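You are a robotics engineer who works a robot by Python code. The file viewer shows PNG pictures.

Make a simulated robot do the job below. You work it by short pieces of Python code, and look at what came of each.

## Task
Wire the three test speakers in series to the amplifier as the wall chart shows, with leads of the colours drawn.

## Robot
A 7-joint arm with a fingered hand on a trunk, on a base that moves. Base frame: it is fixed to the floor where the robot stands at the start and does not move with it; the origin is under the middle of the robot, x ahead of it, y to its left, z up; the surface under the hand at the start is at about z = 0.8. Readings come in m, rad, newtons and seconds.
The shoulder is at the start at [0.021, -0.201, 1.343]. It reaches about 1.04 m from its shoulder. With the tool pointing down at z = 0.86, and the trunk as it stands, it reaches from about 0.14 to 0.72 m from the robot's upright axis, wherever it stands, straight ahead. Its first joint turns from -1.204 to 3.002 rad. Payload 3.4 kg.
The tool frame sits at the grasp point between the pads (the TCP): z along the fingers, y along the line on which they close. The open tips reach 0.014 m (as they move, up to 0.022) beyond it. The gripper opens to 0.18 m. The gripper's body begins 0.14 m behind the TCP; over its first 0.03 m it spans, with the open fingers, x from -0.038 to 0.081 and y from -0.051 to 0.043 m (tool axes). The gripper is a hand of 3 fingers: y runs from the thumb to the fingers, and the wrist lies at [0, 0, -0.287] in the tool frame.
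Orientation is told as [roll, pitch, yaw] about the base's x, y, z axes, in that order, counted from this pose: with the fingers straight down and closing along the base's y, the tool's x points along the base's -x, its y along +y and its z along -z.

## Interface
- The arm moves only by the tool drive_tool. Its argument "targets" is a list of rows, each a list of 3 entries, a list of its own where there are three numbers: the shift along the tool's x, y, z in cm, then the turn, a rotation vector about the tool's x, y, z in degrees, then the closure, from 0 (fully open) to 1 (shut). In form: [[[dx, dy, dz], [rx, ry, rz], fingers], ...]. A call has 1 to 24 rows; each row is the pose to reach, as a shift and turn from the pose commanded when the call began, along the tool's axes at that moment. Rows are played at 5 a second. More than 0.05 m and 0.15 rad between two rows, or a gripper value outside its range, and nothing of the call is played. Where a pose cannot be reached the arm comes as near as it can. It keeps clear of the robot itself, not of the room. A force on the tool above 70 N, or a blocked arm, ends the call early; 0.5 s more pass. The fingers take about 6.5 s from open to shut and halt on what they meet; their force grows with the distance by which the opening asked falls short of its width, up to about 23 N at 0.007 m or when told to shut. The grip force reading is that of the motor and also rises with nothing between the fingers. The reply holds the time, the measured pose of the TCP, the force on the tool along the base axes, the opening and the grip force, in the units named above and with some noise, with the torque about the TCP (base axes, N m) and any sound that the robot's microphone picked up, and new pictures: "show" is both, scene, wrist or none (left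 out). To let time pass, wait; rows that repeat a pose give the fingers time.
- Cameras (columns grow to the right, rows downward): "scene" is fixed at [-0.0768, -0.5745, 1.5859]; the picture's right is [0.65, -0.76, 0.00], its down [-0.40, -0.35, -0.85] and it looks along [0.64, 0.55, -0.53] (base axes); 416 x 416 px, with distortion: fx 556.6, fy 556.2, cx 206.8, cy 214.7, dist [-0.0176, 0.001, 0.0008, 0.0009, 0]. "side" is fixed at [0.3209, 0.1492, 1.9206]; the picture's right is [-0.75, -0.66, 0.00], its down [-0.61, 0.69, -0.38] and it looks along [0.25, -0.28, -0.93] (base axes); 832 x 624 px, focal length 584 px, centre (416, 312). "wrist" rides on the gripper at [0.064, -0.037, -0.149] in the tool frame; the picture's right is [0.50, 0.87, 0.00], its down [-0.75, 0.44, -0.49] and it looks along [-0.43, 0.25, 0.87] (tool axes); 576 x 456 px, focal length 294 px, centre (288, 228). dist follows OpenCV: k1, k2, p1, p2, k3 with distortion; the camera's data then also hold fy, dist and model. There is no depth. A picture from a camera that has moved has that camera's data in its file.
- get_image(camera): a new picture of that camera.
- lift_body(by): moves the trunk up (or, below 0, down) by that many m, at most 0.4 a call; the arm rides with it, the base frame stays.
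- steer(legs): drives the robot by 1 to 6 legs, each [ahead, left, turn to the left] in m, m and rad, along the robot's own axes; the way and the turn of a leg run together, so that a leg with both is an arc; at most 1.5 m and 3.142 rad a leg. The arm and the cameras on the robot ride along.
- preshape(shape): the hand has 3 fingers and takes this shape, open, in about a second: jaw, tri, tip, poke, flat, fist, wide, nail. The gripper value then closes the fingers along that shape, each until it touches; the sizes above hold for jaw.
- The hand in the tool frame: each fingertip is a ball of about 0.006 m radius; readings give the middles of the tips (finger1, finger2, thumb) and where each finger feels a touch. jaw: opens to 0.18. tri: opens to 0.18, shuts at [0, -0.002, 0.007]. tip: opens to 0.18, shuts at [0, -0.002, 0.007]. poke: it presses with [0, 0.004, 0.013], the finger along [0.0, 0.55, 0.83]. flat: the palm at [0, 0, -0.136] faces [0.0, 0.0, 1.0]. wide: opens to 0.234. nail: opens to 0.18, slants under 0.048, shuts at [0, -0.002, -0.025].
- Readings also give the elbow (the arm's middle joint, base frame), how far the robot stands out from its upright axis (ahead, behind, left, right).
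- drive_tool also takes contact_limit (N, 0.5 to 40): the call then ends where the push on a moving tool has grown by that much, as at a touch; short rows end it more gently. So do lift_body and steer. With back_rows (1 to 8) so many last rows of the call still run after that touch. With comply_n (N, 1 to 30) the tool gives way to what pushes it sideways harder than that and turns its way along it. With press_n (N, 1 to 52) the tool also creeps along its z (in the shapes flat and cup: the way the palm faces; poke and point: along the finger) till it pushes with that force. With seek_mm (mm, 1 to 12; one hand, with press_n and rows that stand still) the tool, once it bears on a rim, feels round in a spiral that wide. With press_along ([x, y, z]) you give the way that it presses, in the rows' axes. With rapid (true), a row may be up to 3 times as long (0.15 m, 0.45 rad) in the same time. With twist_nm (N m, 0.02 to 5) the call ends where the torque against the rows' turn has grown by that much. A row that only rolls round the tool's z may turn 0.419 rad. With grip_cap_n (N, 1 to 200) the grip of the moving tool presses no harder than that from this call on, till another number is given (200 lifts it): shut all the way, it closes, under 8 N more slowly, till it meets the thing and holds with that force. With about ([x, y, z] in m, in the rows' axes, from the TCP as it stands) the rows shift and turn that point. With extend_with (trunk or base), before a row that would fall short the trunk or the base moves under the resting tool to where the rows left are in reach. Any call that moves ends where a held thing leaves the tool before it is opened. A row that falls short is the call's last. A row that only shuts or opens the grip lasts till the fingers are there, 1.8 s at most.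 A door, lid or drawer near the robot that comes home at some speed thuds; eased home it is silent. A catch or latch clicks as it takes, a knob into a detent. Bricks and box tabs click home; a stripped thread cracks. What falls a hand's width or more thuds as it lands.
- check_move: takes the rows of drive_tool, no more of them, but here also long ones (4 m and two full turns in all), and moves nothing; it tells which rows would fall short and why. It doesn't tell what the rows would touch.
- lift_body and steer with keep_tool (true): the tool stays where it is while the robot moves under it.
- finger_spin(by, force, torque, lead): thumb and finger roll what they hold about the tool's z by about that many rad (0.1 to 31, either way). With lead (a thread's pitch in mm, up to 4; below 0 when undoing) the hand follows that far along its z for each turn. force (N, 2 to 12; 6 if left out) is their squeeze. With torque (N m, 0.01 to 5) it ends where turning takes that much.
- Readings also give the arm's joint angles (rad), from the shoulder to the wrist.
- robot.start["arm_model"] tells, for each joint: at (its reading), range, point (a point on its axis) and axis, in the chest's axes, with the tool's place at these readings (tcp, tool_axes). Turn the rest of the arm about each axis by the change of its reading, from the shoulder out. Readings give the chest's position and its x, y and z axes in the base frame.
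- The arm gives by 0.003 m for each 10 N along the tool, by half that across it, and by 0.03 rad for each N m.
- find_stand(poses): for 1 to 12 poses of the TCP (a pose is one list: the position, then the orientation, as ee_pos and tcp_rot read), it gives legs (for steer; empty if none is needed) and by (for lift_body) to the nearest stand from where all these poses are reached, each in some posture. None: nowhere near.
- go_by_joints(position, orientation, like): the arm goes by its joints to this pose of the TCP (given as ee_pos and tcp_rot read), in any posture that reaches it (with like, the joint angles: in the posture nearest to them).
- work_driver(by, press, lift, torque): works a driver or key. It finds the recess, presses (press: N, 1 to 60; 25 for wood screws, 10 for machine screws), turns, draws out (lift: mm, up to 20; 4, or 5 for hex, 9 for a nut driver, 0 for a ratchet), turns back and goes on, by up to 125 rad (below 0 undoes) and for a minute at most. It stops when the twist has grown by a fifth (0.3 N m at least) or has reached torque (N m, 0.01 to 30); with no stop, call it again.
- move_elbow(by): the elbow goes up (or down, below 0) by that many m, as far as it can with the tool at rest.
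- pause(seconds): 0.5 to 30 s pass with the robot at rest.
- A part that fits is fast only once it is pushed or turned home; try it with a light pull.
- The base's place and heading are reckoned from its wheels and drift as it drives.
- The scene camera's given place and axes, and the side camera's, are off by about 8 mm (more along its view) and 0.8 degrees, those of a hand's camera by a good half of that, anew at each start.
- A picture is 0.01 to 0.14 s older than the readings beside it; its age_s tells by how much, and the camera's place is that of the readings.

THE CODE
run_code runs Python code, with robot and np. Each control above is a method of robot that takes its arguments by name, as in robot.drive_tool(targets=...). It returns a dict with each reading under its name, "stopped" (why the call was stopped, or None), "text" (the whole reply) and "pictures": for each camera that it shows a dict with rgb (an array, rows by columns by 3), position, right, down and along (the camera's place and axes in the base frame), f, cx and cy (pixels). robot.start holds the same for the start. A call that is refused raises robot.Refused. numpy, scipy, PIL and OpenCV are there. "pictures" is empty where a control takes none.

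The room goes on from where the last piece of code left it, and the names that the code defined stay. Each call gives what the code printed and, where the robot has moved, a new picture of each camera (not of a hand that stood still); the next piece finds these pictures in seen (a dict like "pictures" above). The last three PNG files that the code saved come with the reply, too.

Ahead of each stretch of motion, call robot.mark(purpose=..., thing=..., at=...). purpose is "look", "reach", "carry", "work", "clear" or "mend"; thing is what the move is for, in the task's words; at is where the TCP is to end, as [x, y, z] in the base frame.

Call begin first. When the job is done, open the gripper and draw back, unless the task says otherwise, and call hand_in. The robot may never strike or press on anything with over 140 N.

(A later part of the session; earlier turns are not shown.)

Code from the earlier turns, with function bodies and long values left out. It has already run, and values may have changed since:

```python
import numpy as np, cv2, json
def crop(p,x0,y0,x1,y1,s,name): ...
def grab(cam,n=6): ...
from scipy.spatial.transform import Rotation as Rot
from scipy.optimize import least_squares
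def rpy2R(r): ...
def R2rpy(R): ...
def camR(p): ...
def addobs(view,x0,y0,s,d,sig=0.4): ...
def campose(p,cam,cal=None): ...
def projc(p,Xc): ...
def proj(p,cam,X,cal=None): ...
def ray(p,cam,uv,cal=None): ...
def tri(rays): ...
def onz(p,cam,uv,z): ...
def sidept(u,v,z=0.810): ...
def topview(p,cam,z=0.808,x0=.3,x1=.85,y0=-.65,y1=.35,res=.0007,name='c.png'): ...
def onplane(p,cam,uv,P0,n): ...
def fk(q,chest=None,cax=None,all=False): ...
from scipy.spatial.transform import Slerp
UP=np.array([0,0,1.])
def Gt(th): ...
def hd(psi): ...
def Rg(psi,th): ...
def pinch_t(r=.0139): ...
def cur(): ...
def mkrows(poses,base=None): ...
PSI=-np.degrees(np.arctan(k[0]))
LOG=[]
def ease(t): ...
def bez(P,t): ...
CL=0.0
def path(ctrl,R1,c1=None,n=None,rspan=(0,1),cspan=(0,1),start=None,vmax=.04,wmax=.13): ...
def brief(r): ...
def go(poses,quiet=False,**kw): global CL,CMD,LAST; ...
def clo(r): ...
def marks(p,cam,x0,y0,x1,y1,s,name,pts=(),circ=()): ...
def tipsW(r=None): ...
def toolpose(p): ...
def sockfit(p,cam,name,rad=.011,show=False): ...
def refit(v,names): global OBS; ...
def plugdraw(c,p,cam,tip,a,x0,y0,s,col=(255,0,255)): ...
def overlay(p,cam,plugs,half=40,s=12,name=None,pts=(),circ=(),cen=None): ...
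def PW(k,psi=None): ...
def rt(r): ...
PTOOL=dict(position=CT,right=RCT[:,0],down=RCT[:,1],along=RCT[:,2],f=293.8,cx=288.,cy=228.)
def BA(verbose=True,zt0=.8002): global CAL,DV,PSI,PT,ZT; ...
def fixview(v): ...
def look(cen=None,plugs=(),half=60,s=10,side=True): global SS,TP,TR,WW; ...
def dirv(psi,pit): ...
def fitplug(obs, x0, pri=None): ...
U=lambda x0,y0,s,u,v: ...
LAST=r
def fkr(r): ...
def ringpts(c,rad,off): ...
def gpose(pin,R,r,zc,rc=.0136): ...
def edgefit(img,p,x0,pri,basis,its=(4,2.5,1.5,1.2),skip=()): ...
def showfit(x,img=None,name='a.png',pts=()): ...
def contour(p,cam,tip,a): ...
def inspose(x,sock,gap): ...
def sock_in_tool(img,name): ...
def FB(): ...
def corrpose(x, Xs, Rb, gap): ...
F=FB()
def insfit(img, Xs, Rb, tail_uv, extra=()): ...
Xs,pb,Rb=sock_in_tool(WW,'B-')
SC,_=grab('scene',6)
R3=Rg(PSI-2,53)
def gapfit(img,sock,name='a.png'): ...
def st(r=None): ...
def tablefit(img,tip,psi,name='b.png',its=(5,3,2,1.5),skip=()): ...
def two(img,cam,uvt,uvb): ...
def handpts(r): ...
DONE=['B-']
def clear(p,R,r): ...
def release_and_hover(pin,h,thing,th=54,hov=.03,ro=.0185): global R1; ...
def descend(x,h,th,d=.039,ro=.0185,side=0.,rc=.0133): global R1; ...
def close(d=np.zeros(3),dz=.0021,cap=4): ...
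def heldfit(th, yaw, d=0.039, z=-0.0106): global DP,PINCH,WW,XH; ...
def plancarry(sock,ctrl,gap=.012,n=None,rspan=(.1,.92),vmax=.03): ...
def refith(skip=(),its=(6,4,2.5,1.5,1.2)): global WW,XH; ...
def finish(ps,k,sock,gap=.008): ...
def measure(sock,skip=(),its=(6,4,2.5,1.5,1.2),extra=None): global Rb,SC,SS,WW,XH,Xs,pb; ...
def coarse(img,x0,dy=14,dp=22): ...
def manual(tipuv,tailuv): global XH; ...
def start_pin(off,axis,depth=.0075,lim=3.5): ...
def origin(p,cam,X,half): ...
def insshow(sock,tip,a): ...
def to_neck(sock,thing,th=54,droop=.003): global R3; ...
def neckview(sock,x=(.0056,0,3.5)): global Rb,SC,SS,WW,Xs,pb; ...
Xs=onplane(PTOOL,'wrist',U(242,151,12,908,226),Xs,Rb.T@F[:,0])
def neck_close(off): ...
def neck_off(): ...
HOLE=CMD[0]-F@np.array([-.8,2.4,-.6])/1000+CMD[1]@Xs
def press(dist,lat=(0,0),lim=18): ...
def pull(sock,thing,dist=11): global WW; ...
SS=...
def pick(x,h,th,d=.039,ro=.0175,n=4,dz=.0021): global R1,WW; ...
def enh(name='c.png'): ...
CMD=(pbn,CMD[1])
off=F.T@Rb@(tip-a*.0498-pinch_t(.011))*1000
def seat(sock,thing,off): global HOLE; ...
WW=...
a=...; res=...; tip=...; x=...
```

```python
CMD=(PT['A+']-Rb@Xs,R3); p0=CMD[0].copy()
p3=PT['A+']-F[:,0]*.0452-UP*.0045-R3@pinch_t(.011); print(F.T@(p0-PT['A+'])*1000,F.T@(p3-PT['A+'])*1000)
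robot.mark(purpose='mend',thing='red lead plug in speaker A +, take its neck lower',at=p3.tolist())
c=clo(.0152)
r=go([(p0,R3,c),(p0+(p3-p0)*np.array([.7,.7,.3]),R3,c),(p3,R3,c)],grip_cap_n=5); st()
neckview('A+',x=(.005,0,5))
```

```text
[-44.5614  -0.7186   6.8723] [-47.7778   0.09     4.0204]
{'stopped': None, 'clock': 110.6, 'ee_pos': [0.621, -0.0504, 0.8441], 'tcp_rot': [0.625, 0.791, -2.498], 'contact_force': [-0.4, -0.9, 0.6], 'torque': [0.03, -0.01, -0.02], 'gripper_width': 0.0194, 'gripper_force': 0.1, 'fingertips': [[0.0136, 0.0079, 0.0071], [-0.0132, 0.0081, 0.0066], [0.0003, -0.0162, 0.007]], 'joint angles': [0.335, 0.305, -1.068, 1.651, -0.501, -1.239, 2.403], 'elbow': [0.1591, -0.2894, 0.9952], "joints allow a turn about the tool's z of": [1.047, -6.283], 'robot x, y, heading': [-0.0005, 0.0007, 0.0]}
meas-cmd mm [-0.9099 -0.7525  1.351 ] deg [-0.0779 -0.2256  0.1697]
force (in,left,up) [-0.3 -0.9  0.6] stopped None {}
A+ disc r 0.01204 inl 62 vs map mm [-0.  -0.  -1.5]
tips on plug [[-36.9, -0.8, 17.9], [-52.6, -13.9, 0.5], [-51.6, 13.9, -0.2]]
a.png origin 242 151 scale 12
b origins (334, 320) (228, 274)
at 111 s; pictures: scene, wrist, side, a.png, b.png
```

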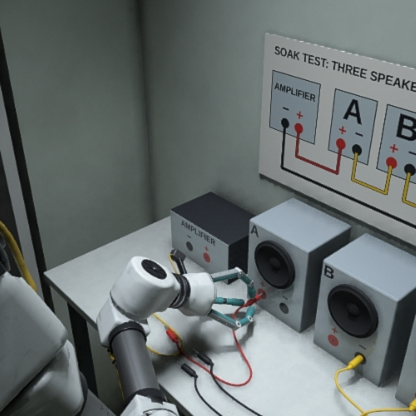

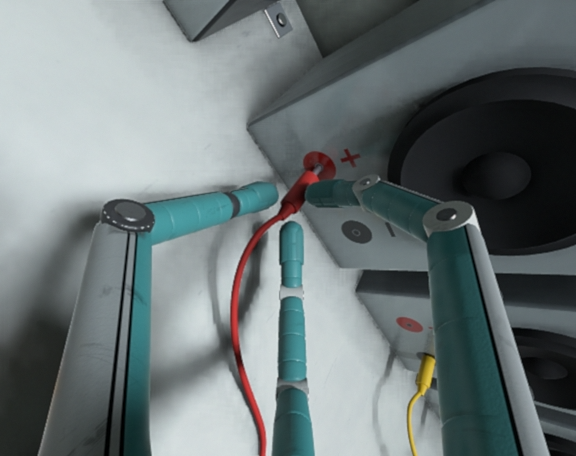

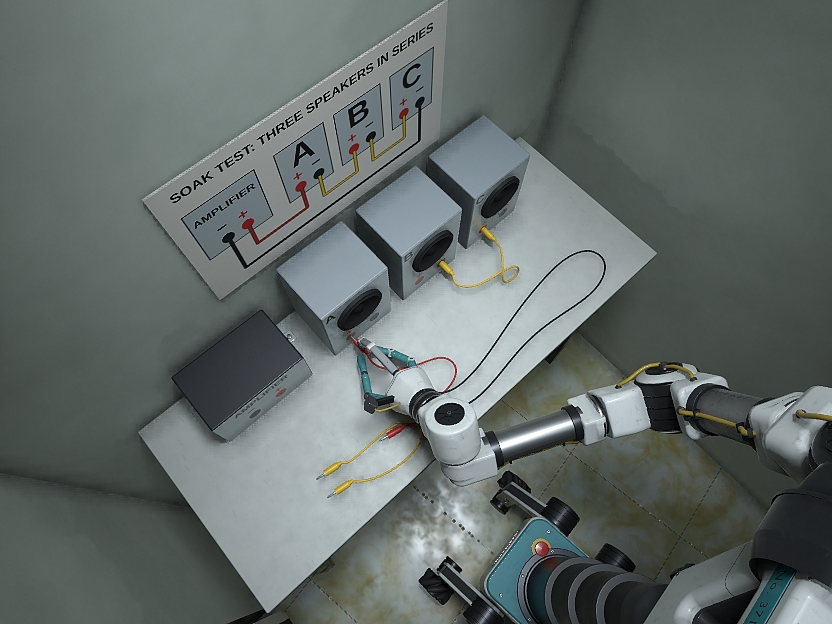

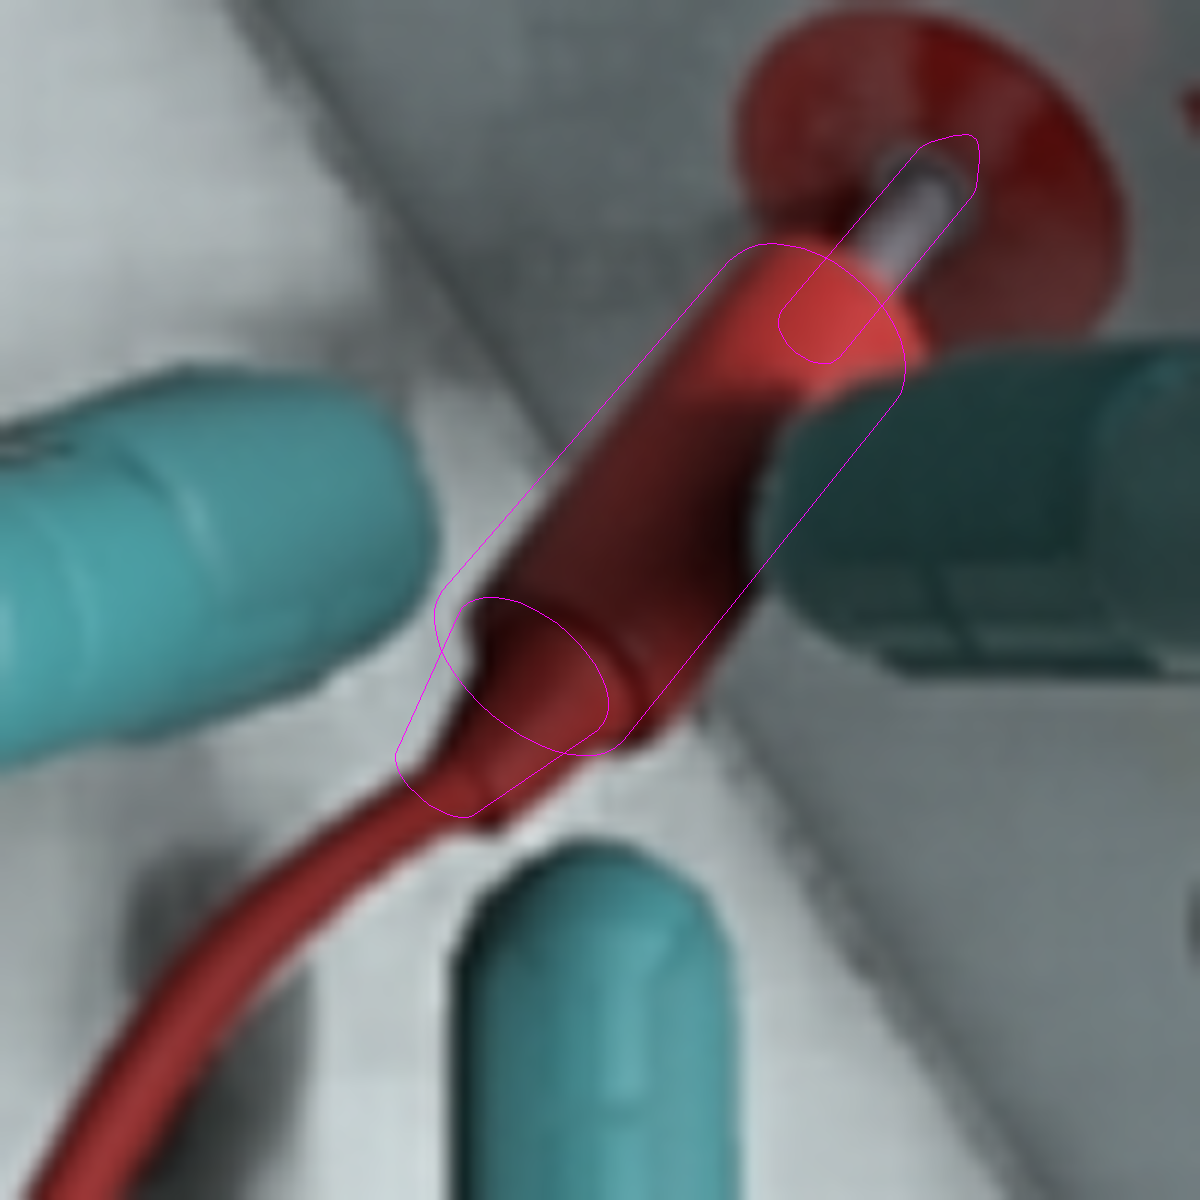

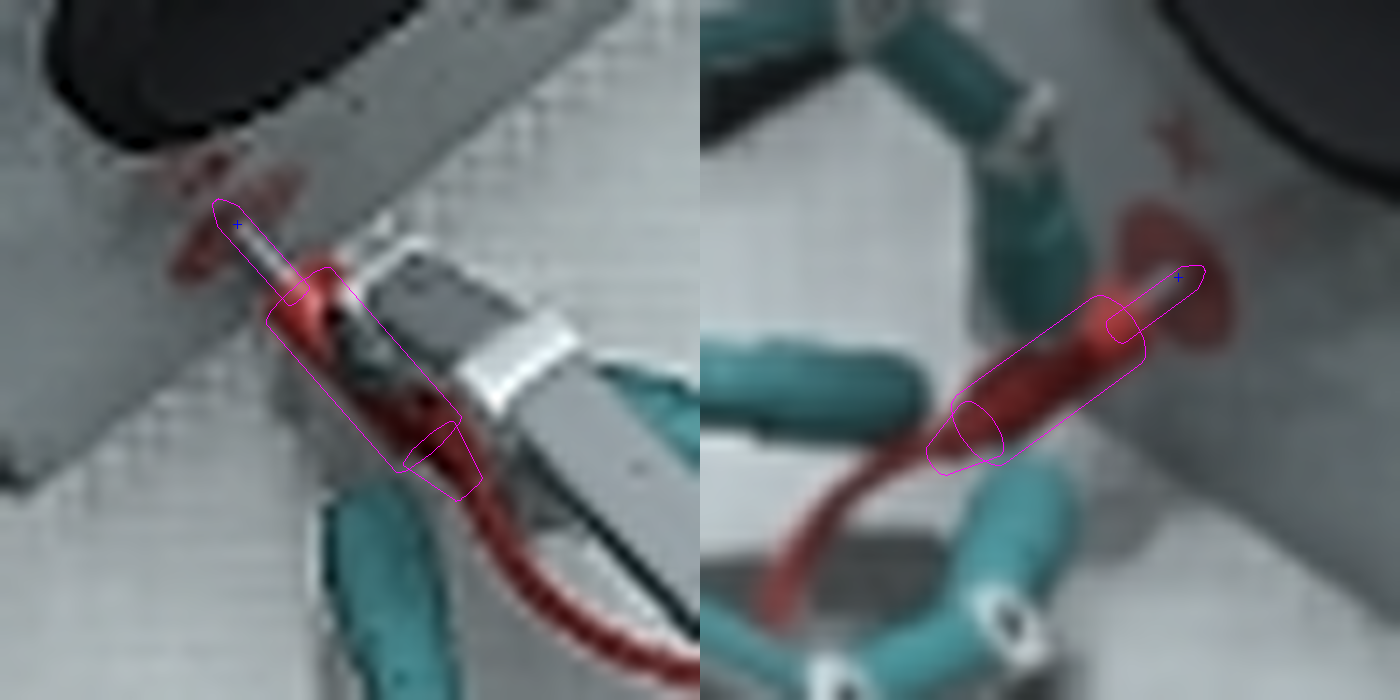

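```python
sock_in_tool_old=sock_in_tool
def sock_in_tool(img,name,use_other=True):
    tp,tR=toolpose(img)
    p0=(2*CMD[0]+np.array(LAST['ee_pos'])+tp)/4; R0=Slerp([0,1],Rot.from_matrix([CMD[1],tR]))(.5).as_matrix()
    oth=name[:-1]+('-' if name[-1]=='+' else '+'); obs=[]; tc,_=campose(PTOOL,'wrist'); cw=tp+tR@tc
    for s in [name]+([oth] if use_other else []):
        f=sockfit(img,'wrist',s,rad=.012)
        if f is not None and (s==name or (f[2]>=55 and abs(f[1]-.01194)<.0004)): obs.append((s,f[0],f[1]/np.linalg.norm(f[3]-cw),f[2]))
    def res(x):
        p=p0+x[:3]; R=Rot.from_rotvec(x[3:]).as_matrix()@R0; r=list(x[:3]/.001)+list(x[3:]/.003)
        for s,uv,ang,n in obs:
            X=R.T@(PT[s]-p); r+=list((proj(PTOOL,'wrist',X)-uv)/(.05 if s==name else .2))
            r.append((ang*np.linalg.norm(X-tc)-.01194)/(.00006 if n>70 else .00015))
        return np.array(r)
    q=least_squares(res,np.zeros(6),x_scale=.001); pb=p0+q.x[:3]; Rb=Rot.from_rotvec(q.x[3:]).as_matrix()@R0
    print(name,[(o[0],int(o[3])) for o in obs],'shift mm',(F.T@q.x[:3]*1000).round(1),'res',q.fun[3:].round(1),'tcp rel',(F.T@(pb-PT[name])*1000).round(1))
    return Rb.T@(PT[name]-pb),pb,Rb
Xs,pb,Rb=sock_in_tool(WW,'A+')
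x,res,tip,a=insfit(WW,Xs,Rb,U(242,151,12,472,781),[('front',U(242,151,12,860,256),1),((SC,'scene'),U(228,274,14,245,440),.8),((SS,'side'),U(334,320,14,470,482),1.0)])
off=F.T@Rb@(tip-a*.0498-pinch_t(.011))*1000
print(x,res.round(1),off); insshow('A+',tip,a)
print(robot.check_move(targets=mkrows([(CMD[0],Rg(PSI-2,62),CL)]))['text'])
print([j['range'] for j in robot.start['arm_model']['joints']] if 'joints' in robot.start['arm_model'] else robot.start['arm_model'])
P,Rr=handpts(.011); print('lowest',((CMD[0]+P@Rg(PSI-2,62).T)[:,2]-Rr).min(),clear(CMD[0]+F[:,0]*.016,Rg(PSI-2,62),.011))
```

```text
A+ [('A+', 62), ('A-', 90)] shift mm [ 1.2 -0.6  0.4] res [-0.3 -0.   0.5 -0.   0.1 -0.2  0.2 -0.6  0.3] tcp rel [-46.9  -0.9   5.1]
[0.0057 0.7002 2.7948] [ 0.  -0.1  0.7  1.1 -0.1  0.1 -0.2 -0.5  0.   0.2] [0.3081 0.4204 1.2229]
tips on plug [[-37.1, -1.0, 15.5], [-52.2, -14.0, -2.4], [-51.0, 13.8, -3.1]]
a.png origin 242 151 scale 12
b origins (334, 320) (228, 274)
every row is in reach
fingertips at the last pose, as now bent (base frame): [[0.634, -0.052, 0.855], [0.621, -0.064, 0.835], [0.625, -0.037, 0.834]]
{'at': [1.63188, 1.61687, -1.24302, 2.28603, 1.82265, -1.86314, -0.86656], 'range': [[-1.15192, 2.96706], [-0.40143, 2.56563], [-2.56563, 2.56563], [0.03491, 2.51327], [-2.86234, 2.86234], [-2.00713, 2.00713], [-3.00197, 3.00197]], 'point': [[0.0183, -0.118, 0.0013], [0.0183, -0.1929, 0.0017], [0.013, -0.3082, 0.0021], [0.0303, -0.5787, 0.0152], [0.1313, -0.5328, 0.0557], [0.3501, -0.4327, 0.1255], [0.3504, -0.4334, 0.0705]], 'axis': [[0.0, -1.0, 0.006], [0.0623, -0.006, -0.998], [-0.046, -0.9989, 0.0031], [-0.38, 0.0204, 0.9248], [0.7277, 0.6238, 0.2853], [0.6477, -0.7618, 0.0135], [0.0064, -0.0123, -0.9999]], 'slides': [False, False, False, False, False, False, False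], 'tcp': [0.3519, -0.4362, -0.1617], 'tool_axes': [[-1.0, -0.0004, -0.0064], [-0.0003, 0.9999, -0.0123], [0.0064, -0.0123, -0.9999]]}
lowest 0.8254152607724984 {'box': 10, 'B-': 194, 'C+': 308}
at 111 s; pictures: scene, wrist, side, a.png, b.png
```

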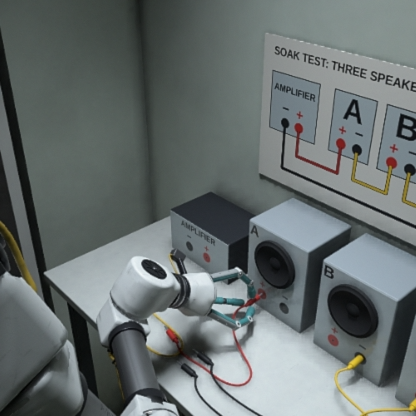

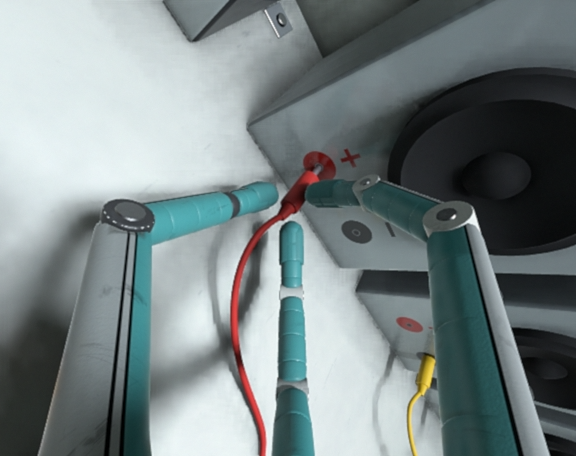

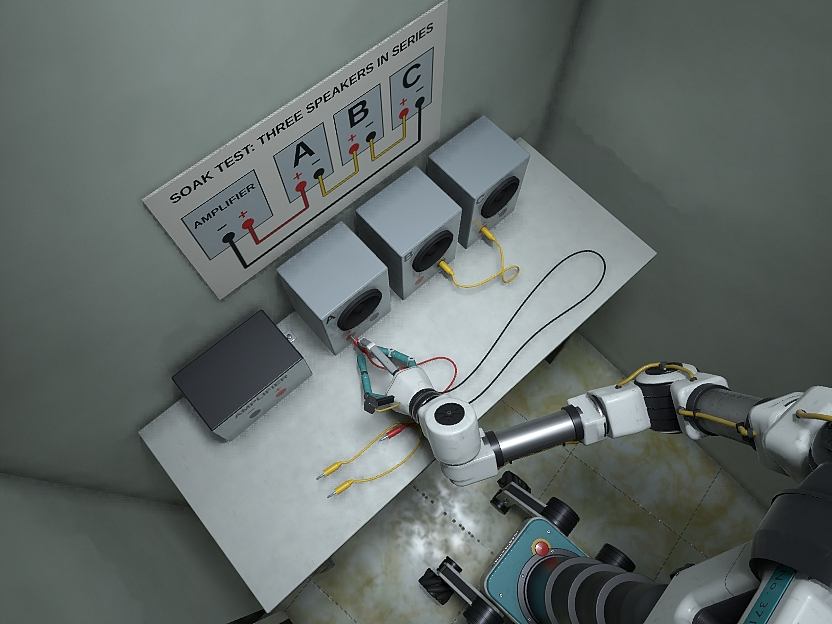

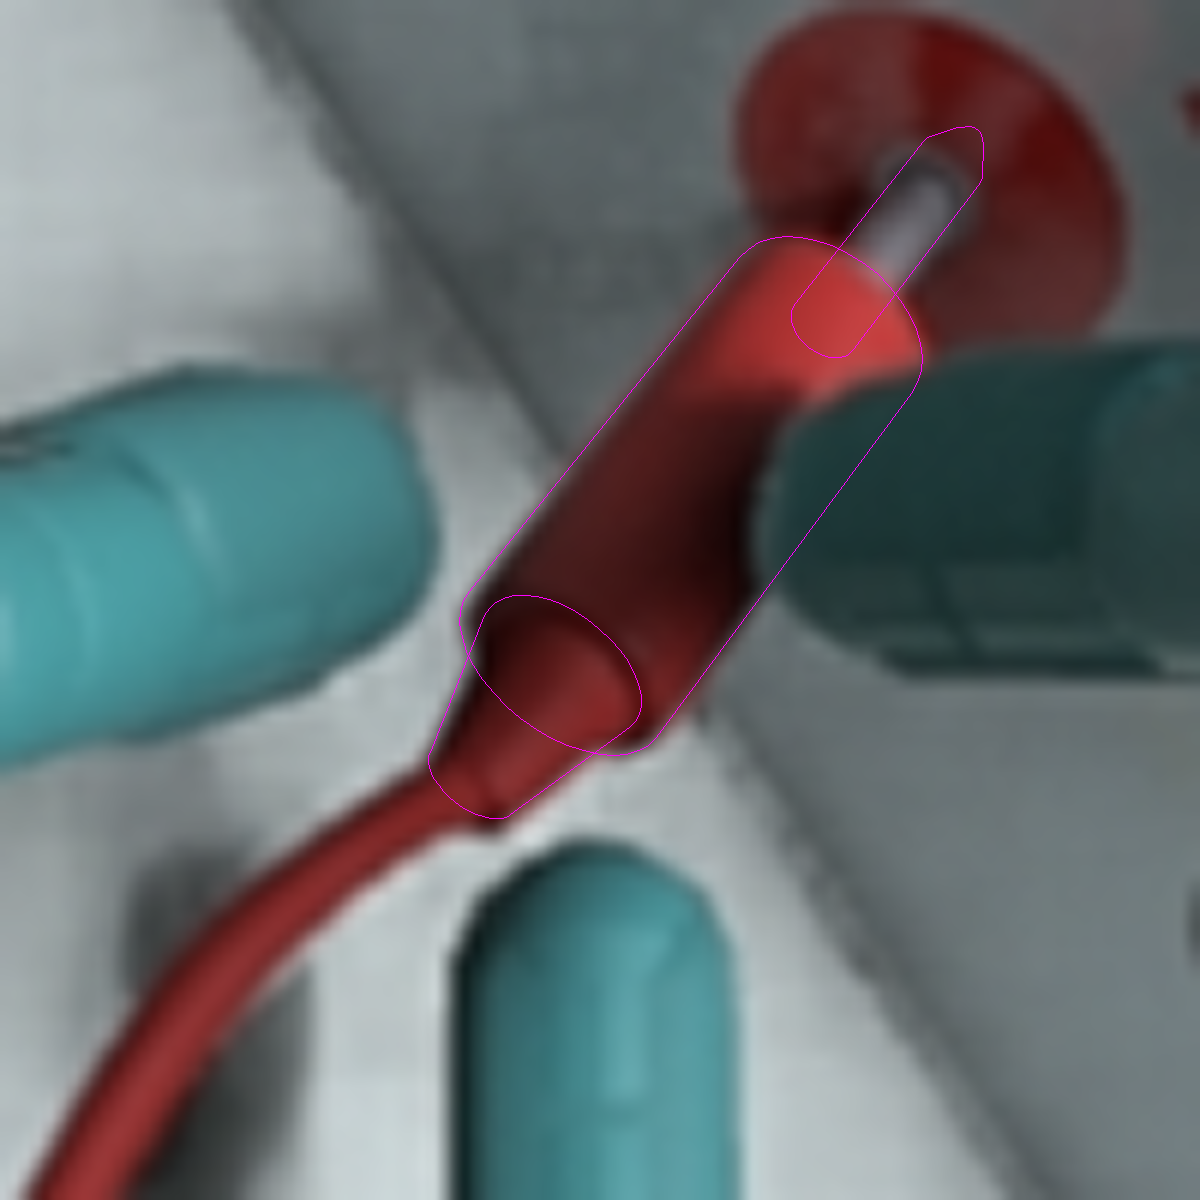

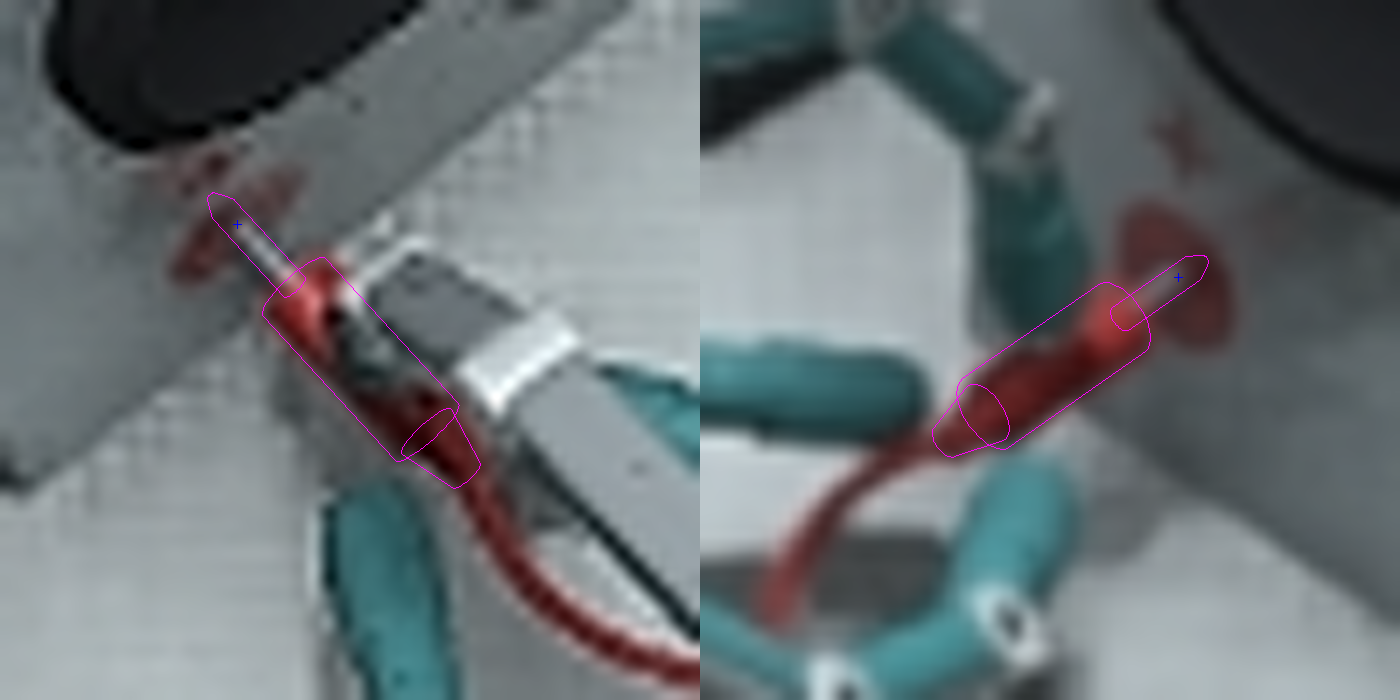

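```python
HOLE=CMD[0]+CMD[1]@Xs
pc=CMD[0]+CMD[1]@pinch_t(.011)+F@np.array([0,.4,-.2])/1000
R3=Rg(PSI-2,60); p3=pc-R3@pinch_t(.011)
robot.mark(purpose='work',thing='red lead plug in speaker A +, press it home',at=(p3+F@np.array([.02,0,.003])).tolist())
rows=path([p3],R3,clo(.0145),n=3)+[(p3,R3,1)]*3
r=go(rows,grip_cap_n=5); st(); print(neck_off()*1000)
neckview('A+',x=(.006,0,3))
```

```text
{'stopped': None, 'clock': 112.8, 'ee_pos': [0.62, -0.0489, 0.8433], 'tcp_rot': [0.719, 0.846, -2.434], 'contact_force': [-0.5, -0.6, 0.5], 'mean force': [0.12, -0.2, 0.35], 'torque': [-0.04, -0.04, 0.02], 'gripper_width': 0.0077, 'gripper_force': 5.1, 'fingertips': [[0.0075, 0.0043, 0.0069], [-0.0079, 0.0055, 0.0072], [0.0, -0.0092, 0.0068]], 'touch': [[0.0048, 0.0018, 0.01], [-0.0054, 0.0015, 0.008], [-0.0009, -0.0043, 0.0071]], 'joint angles': [0.312, 0.305, -1.087, 1.604, -0.628, -1.194, 2.489], 'elbow': [0.1517, -0.2883, 0.9915], "joints allow a turn about the tool's z of": [1.047, -6.283], 'robot x, y, heading': [-0.0005, 0.0007, 0.0]}
meas-cmd mm [-1.232   0.2396  1.0082] deg [-0.229  -0.0401 -0.1096]
force (in,left,up) [ 0.1 -0.2  0.4] stopped None {}
[43.7624  0.8224  2.5034]
A+ [('A+', 75), ('A-', 90)] shift mm [ 0.7 -0.8  0.4] res [-0.4 -0.   0.1 -0.   0.   0.4  0.3 -0.1  0.4] tcp rel [-47.9  -0.6   4.4]
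tips on plug [[-43.1, -0.9, 10.4], [-50.1, -9.4, -0.4], [-50.1, 7.3, -0.7]]
a.png origin 242 151 scale 12
b origins (334, 320) (228, 274)
at 113 s; pictures: scene, wrist, side, a.png, b.png
```

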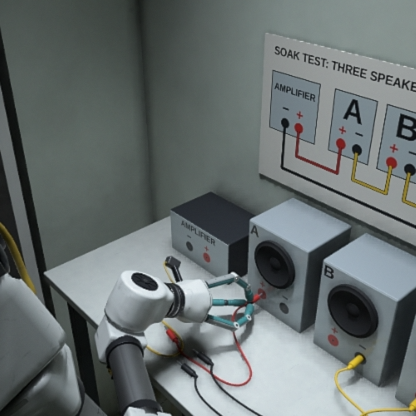

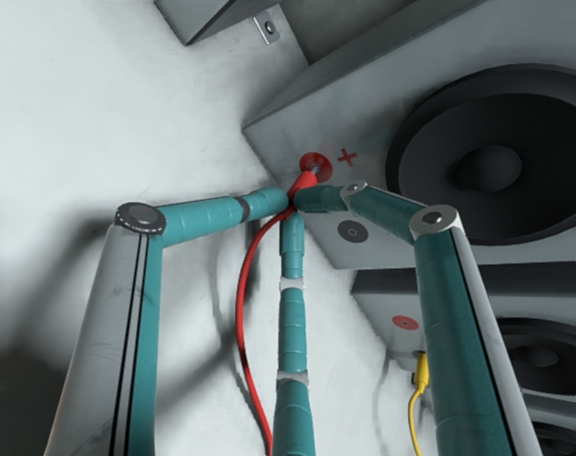

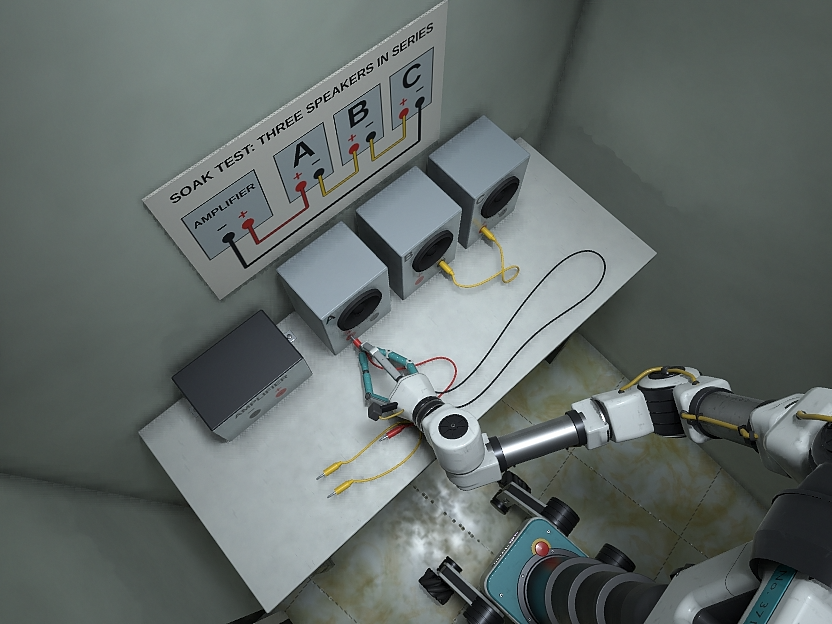

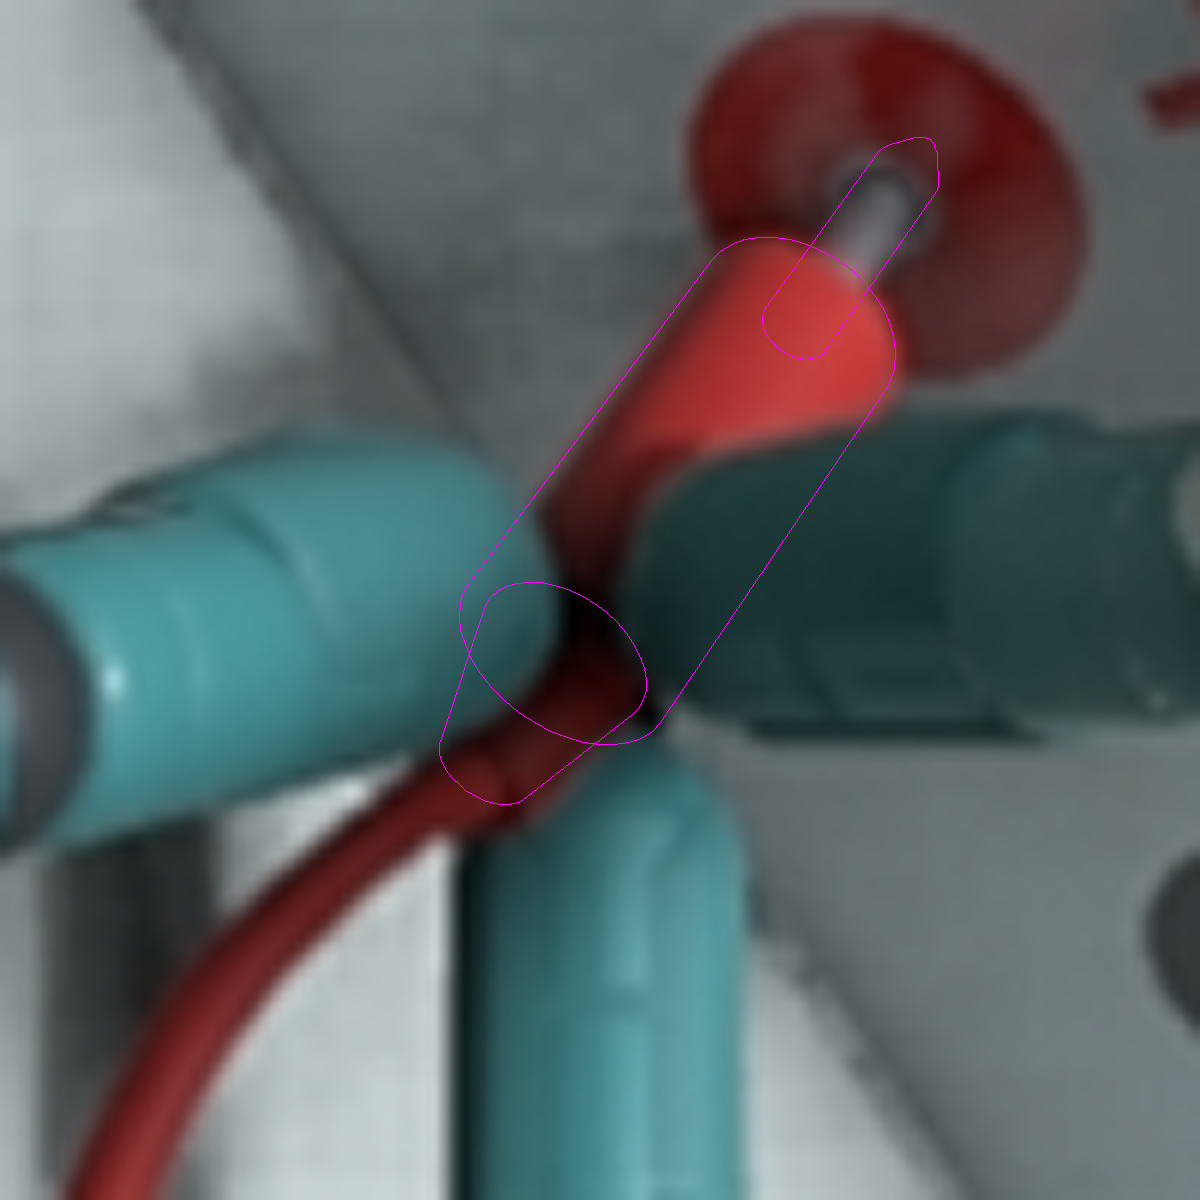

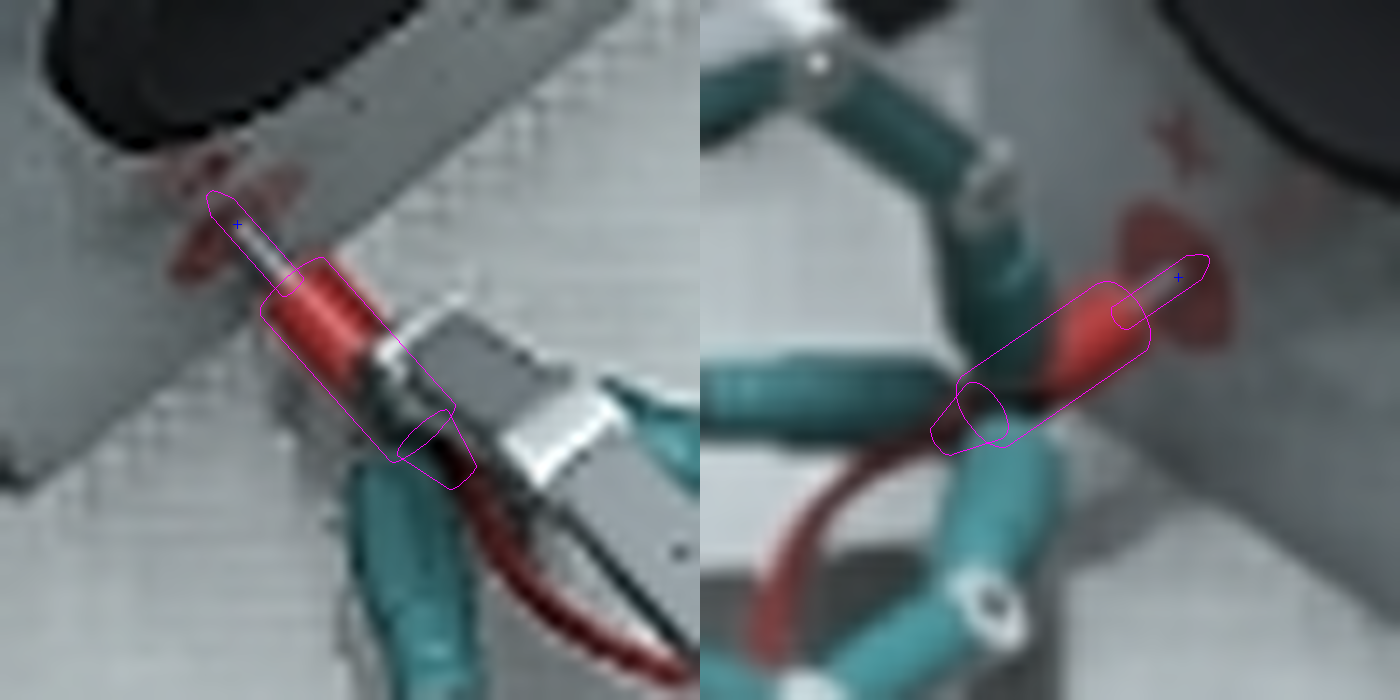

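```python
HOLE=CMD[0]+CMD[1]@Xs; o=neck_off(); print(o*1000)
def push(o,dz=-.0002):
    p0=CMD[0].copy()
    rows=[(p0+F@np.array([d/1000,o[1]*w,(o[2]+dz)*w]),R3,1) for d,w in [(.8,.4),(1.8,.8),(3,1),(4.5,1),(6,1),(7.5,1),(9,1)]]
    r=go(rows,contact_limit=14,grip_cap_n=8,quiet=True,show='none'); st(); print(r['fingertips'],r['touch']); return r
r=push(o)
f=F.T@np.array(r['contact_force'])
if not r['stopped'] and r['gripper_width']>.005 and np.hypot(f[1],f[2])<4:
    r=press(11.5); print(r.get('heard'))
WW,_=grab('wrist',3); gapfit(WW,'A+')
```

```text
[44.001   1.1526  2.8398]
force (in,left,up) [-4.3 -0.6 -0.5] stopped None {}
[[0.0066, 0.0035, 0.0055], [-0.0086, 0.0035, 0.008], [0.0, -0.0092, 0.0068]] [[0.004, 0.0008, 0.0094], [-0.005, 0.0024, 0.0079], [-0.0003, -0.0063, 0.0076]]
{'stopped': None, 'clock': 116.6, 'ee_pos': [0.6345, -0.0489, 0.8474], 'tcp_rot': [0.712, 0.843, -2.438], 'contact_force': [-10.8, -0.5, 0.2], 'torque': [0.02, 0.07, -0.03], 'gripper_width': 0.0079, 'gripper_force': 5.2, 'fingertips': [[0.0066, 0.0035, 0.0055], [-0.0092, 0.0034, 0.0066], [0.0, -0.0092, 0.0068]], 'touch': [[0.0023, 0.0019, 0.0086], [-0.0052, 0.0017, 0.0092], [-0.0007, -0.0063, 0.0089]], 'joint angles': [0.335, 0.291, -1.072, 1.574, -0.602, -1.178, 2.468], 'elbow': [0.1598, -0.2854, 0.9931], "joints allow a turn about the tool's z of": [1.047, -6.283], 'robot x, y, heading': [-0.0006, 0.0007, 0.0], 'heard': 'snap'}
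meas-cmd mm [-7.2269  1.48    2.4684] deg [-0.1379  0.2634 -0.0384]
force (in,left,up) [-10.7  -1.8   0.2] stopped None {'heard': 'snap'}
snap
A+ disc r 0.0119 inl 53 vs map [0.1 0.5 0.9] gap mm -0.7 [-1.2 -0.9 -0.9 -0.7 -0.4 -0.5 -0.6 -0.5 -0.7 -0.  -0.5]
at 117 s; pictures: scene, wrist, side, a.png
```

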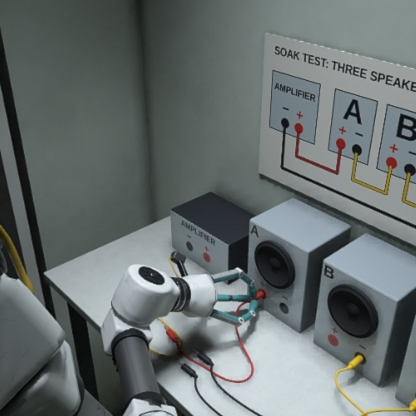

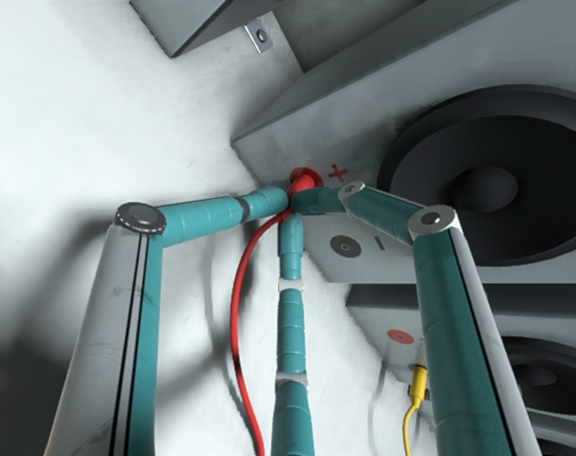

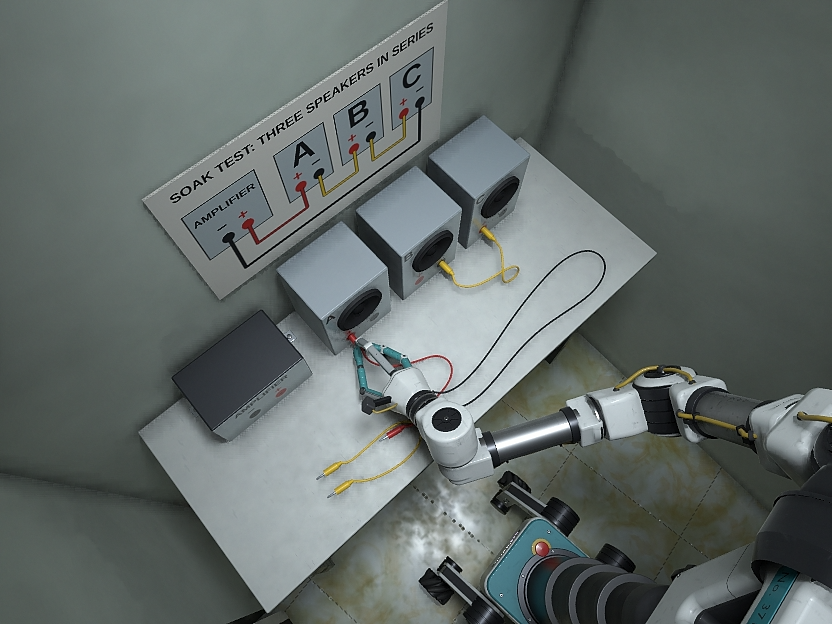

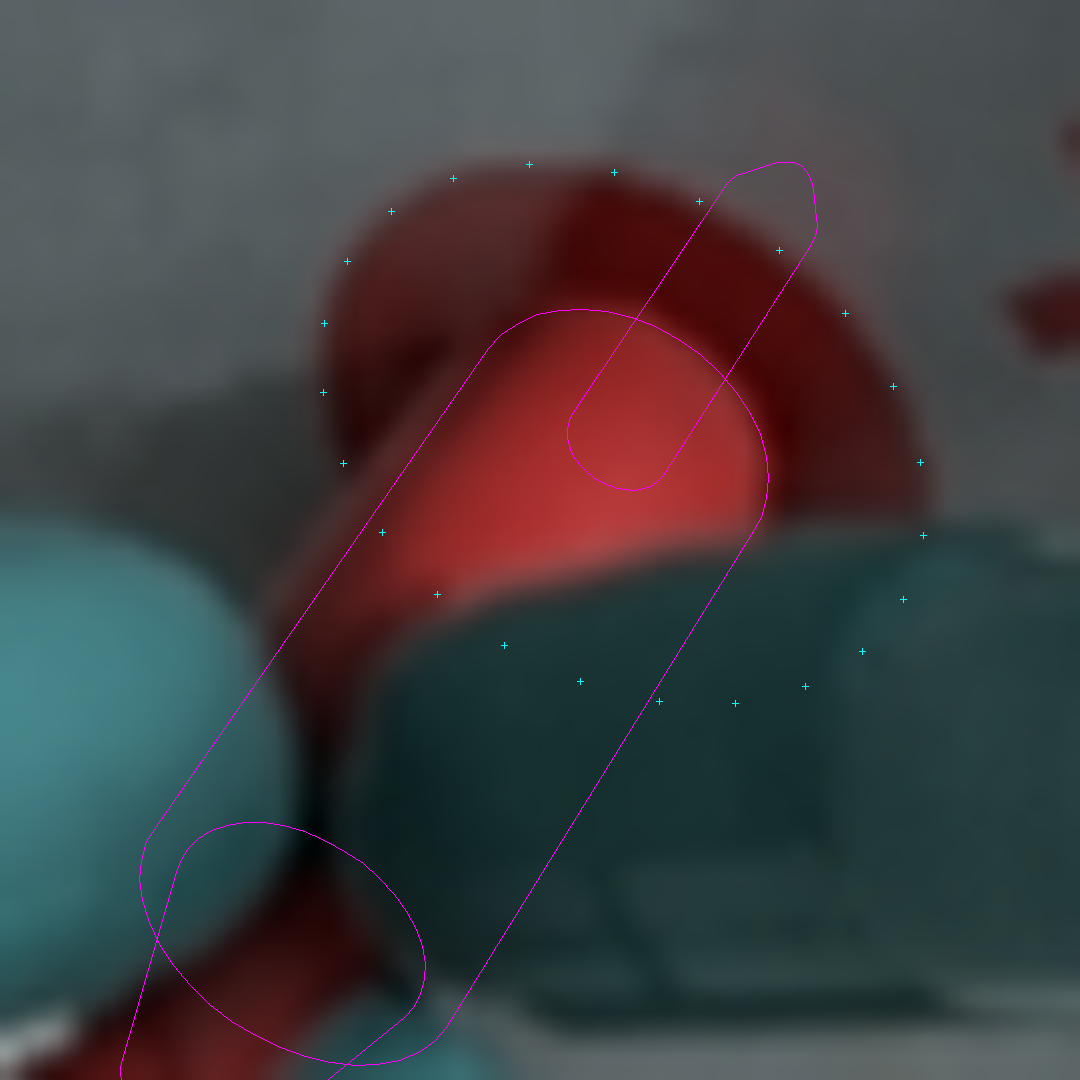

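```python
g=pull('A+','red lead plug in speaker A +',dist=10); print(DONE)
SS,_=grab('side',6); SC,_=grab('scene',6)
topview(SS,'side',x0=.34,x1=.72,y0=-.25,y1=.25,res=.0004,name='b.png')
crop(SC,130,290,290,416,7,'a.png')
```

```text
force (in,left,up) [3.1 0.3 0.7] stopped None {}
[[0.0074, 0.0034, 0.0065], [-0.0069, 0.0046, 0.0073], [0.0, -0.0092, 0.0068]]
A+ disc r 0.01199 inl 55 vs map [-0.  -0.3  0.5] gap mm -0.4 [-1.  -0.9 -0.8 -0.4 -0.3 -0.5 -0.6 -0.2 -0.4 -0.4 -0.4]
['B-', 'C+', 'A+']
at 118 s; pictures: scene, wrist, side, c.png, b.png, a.png
```

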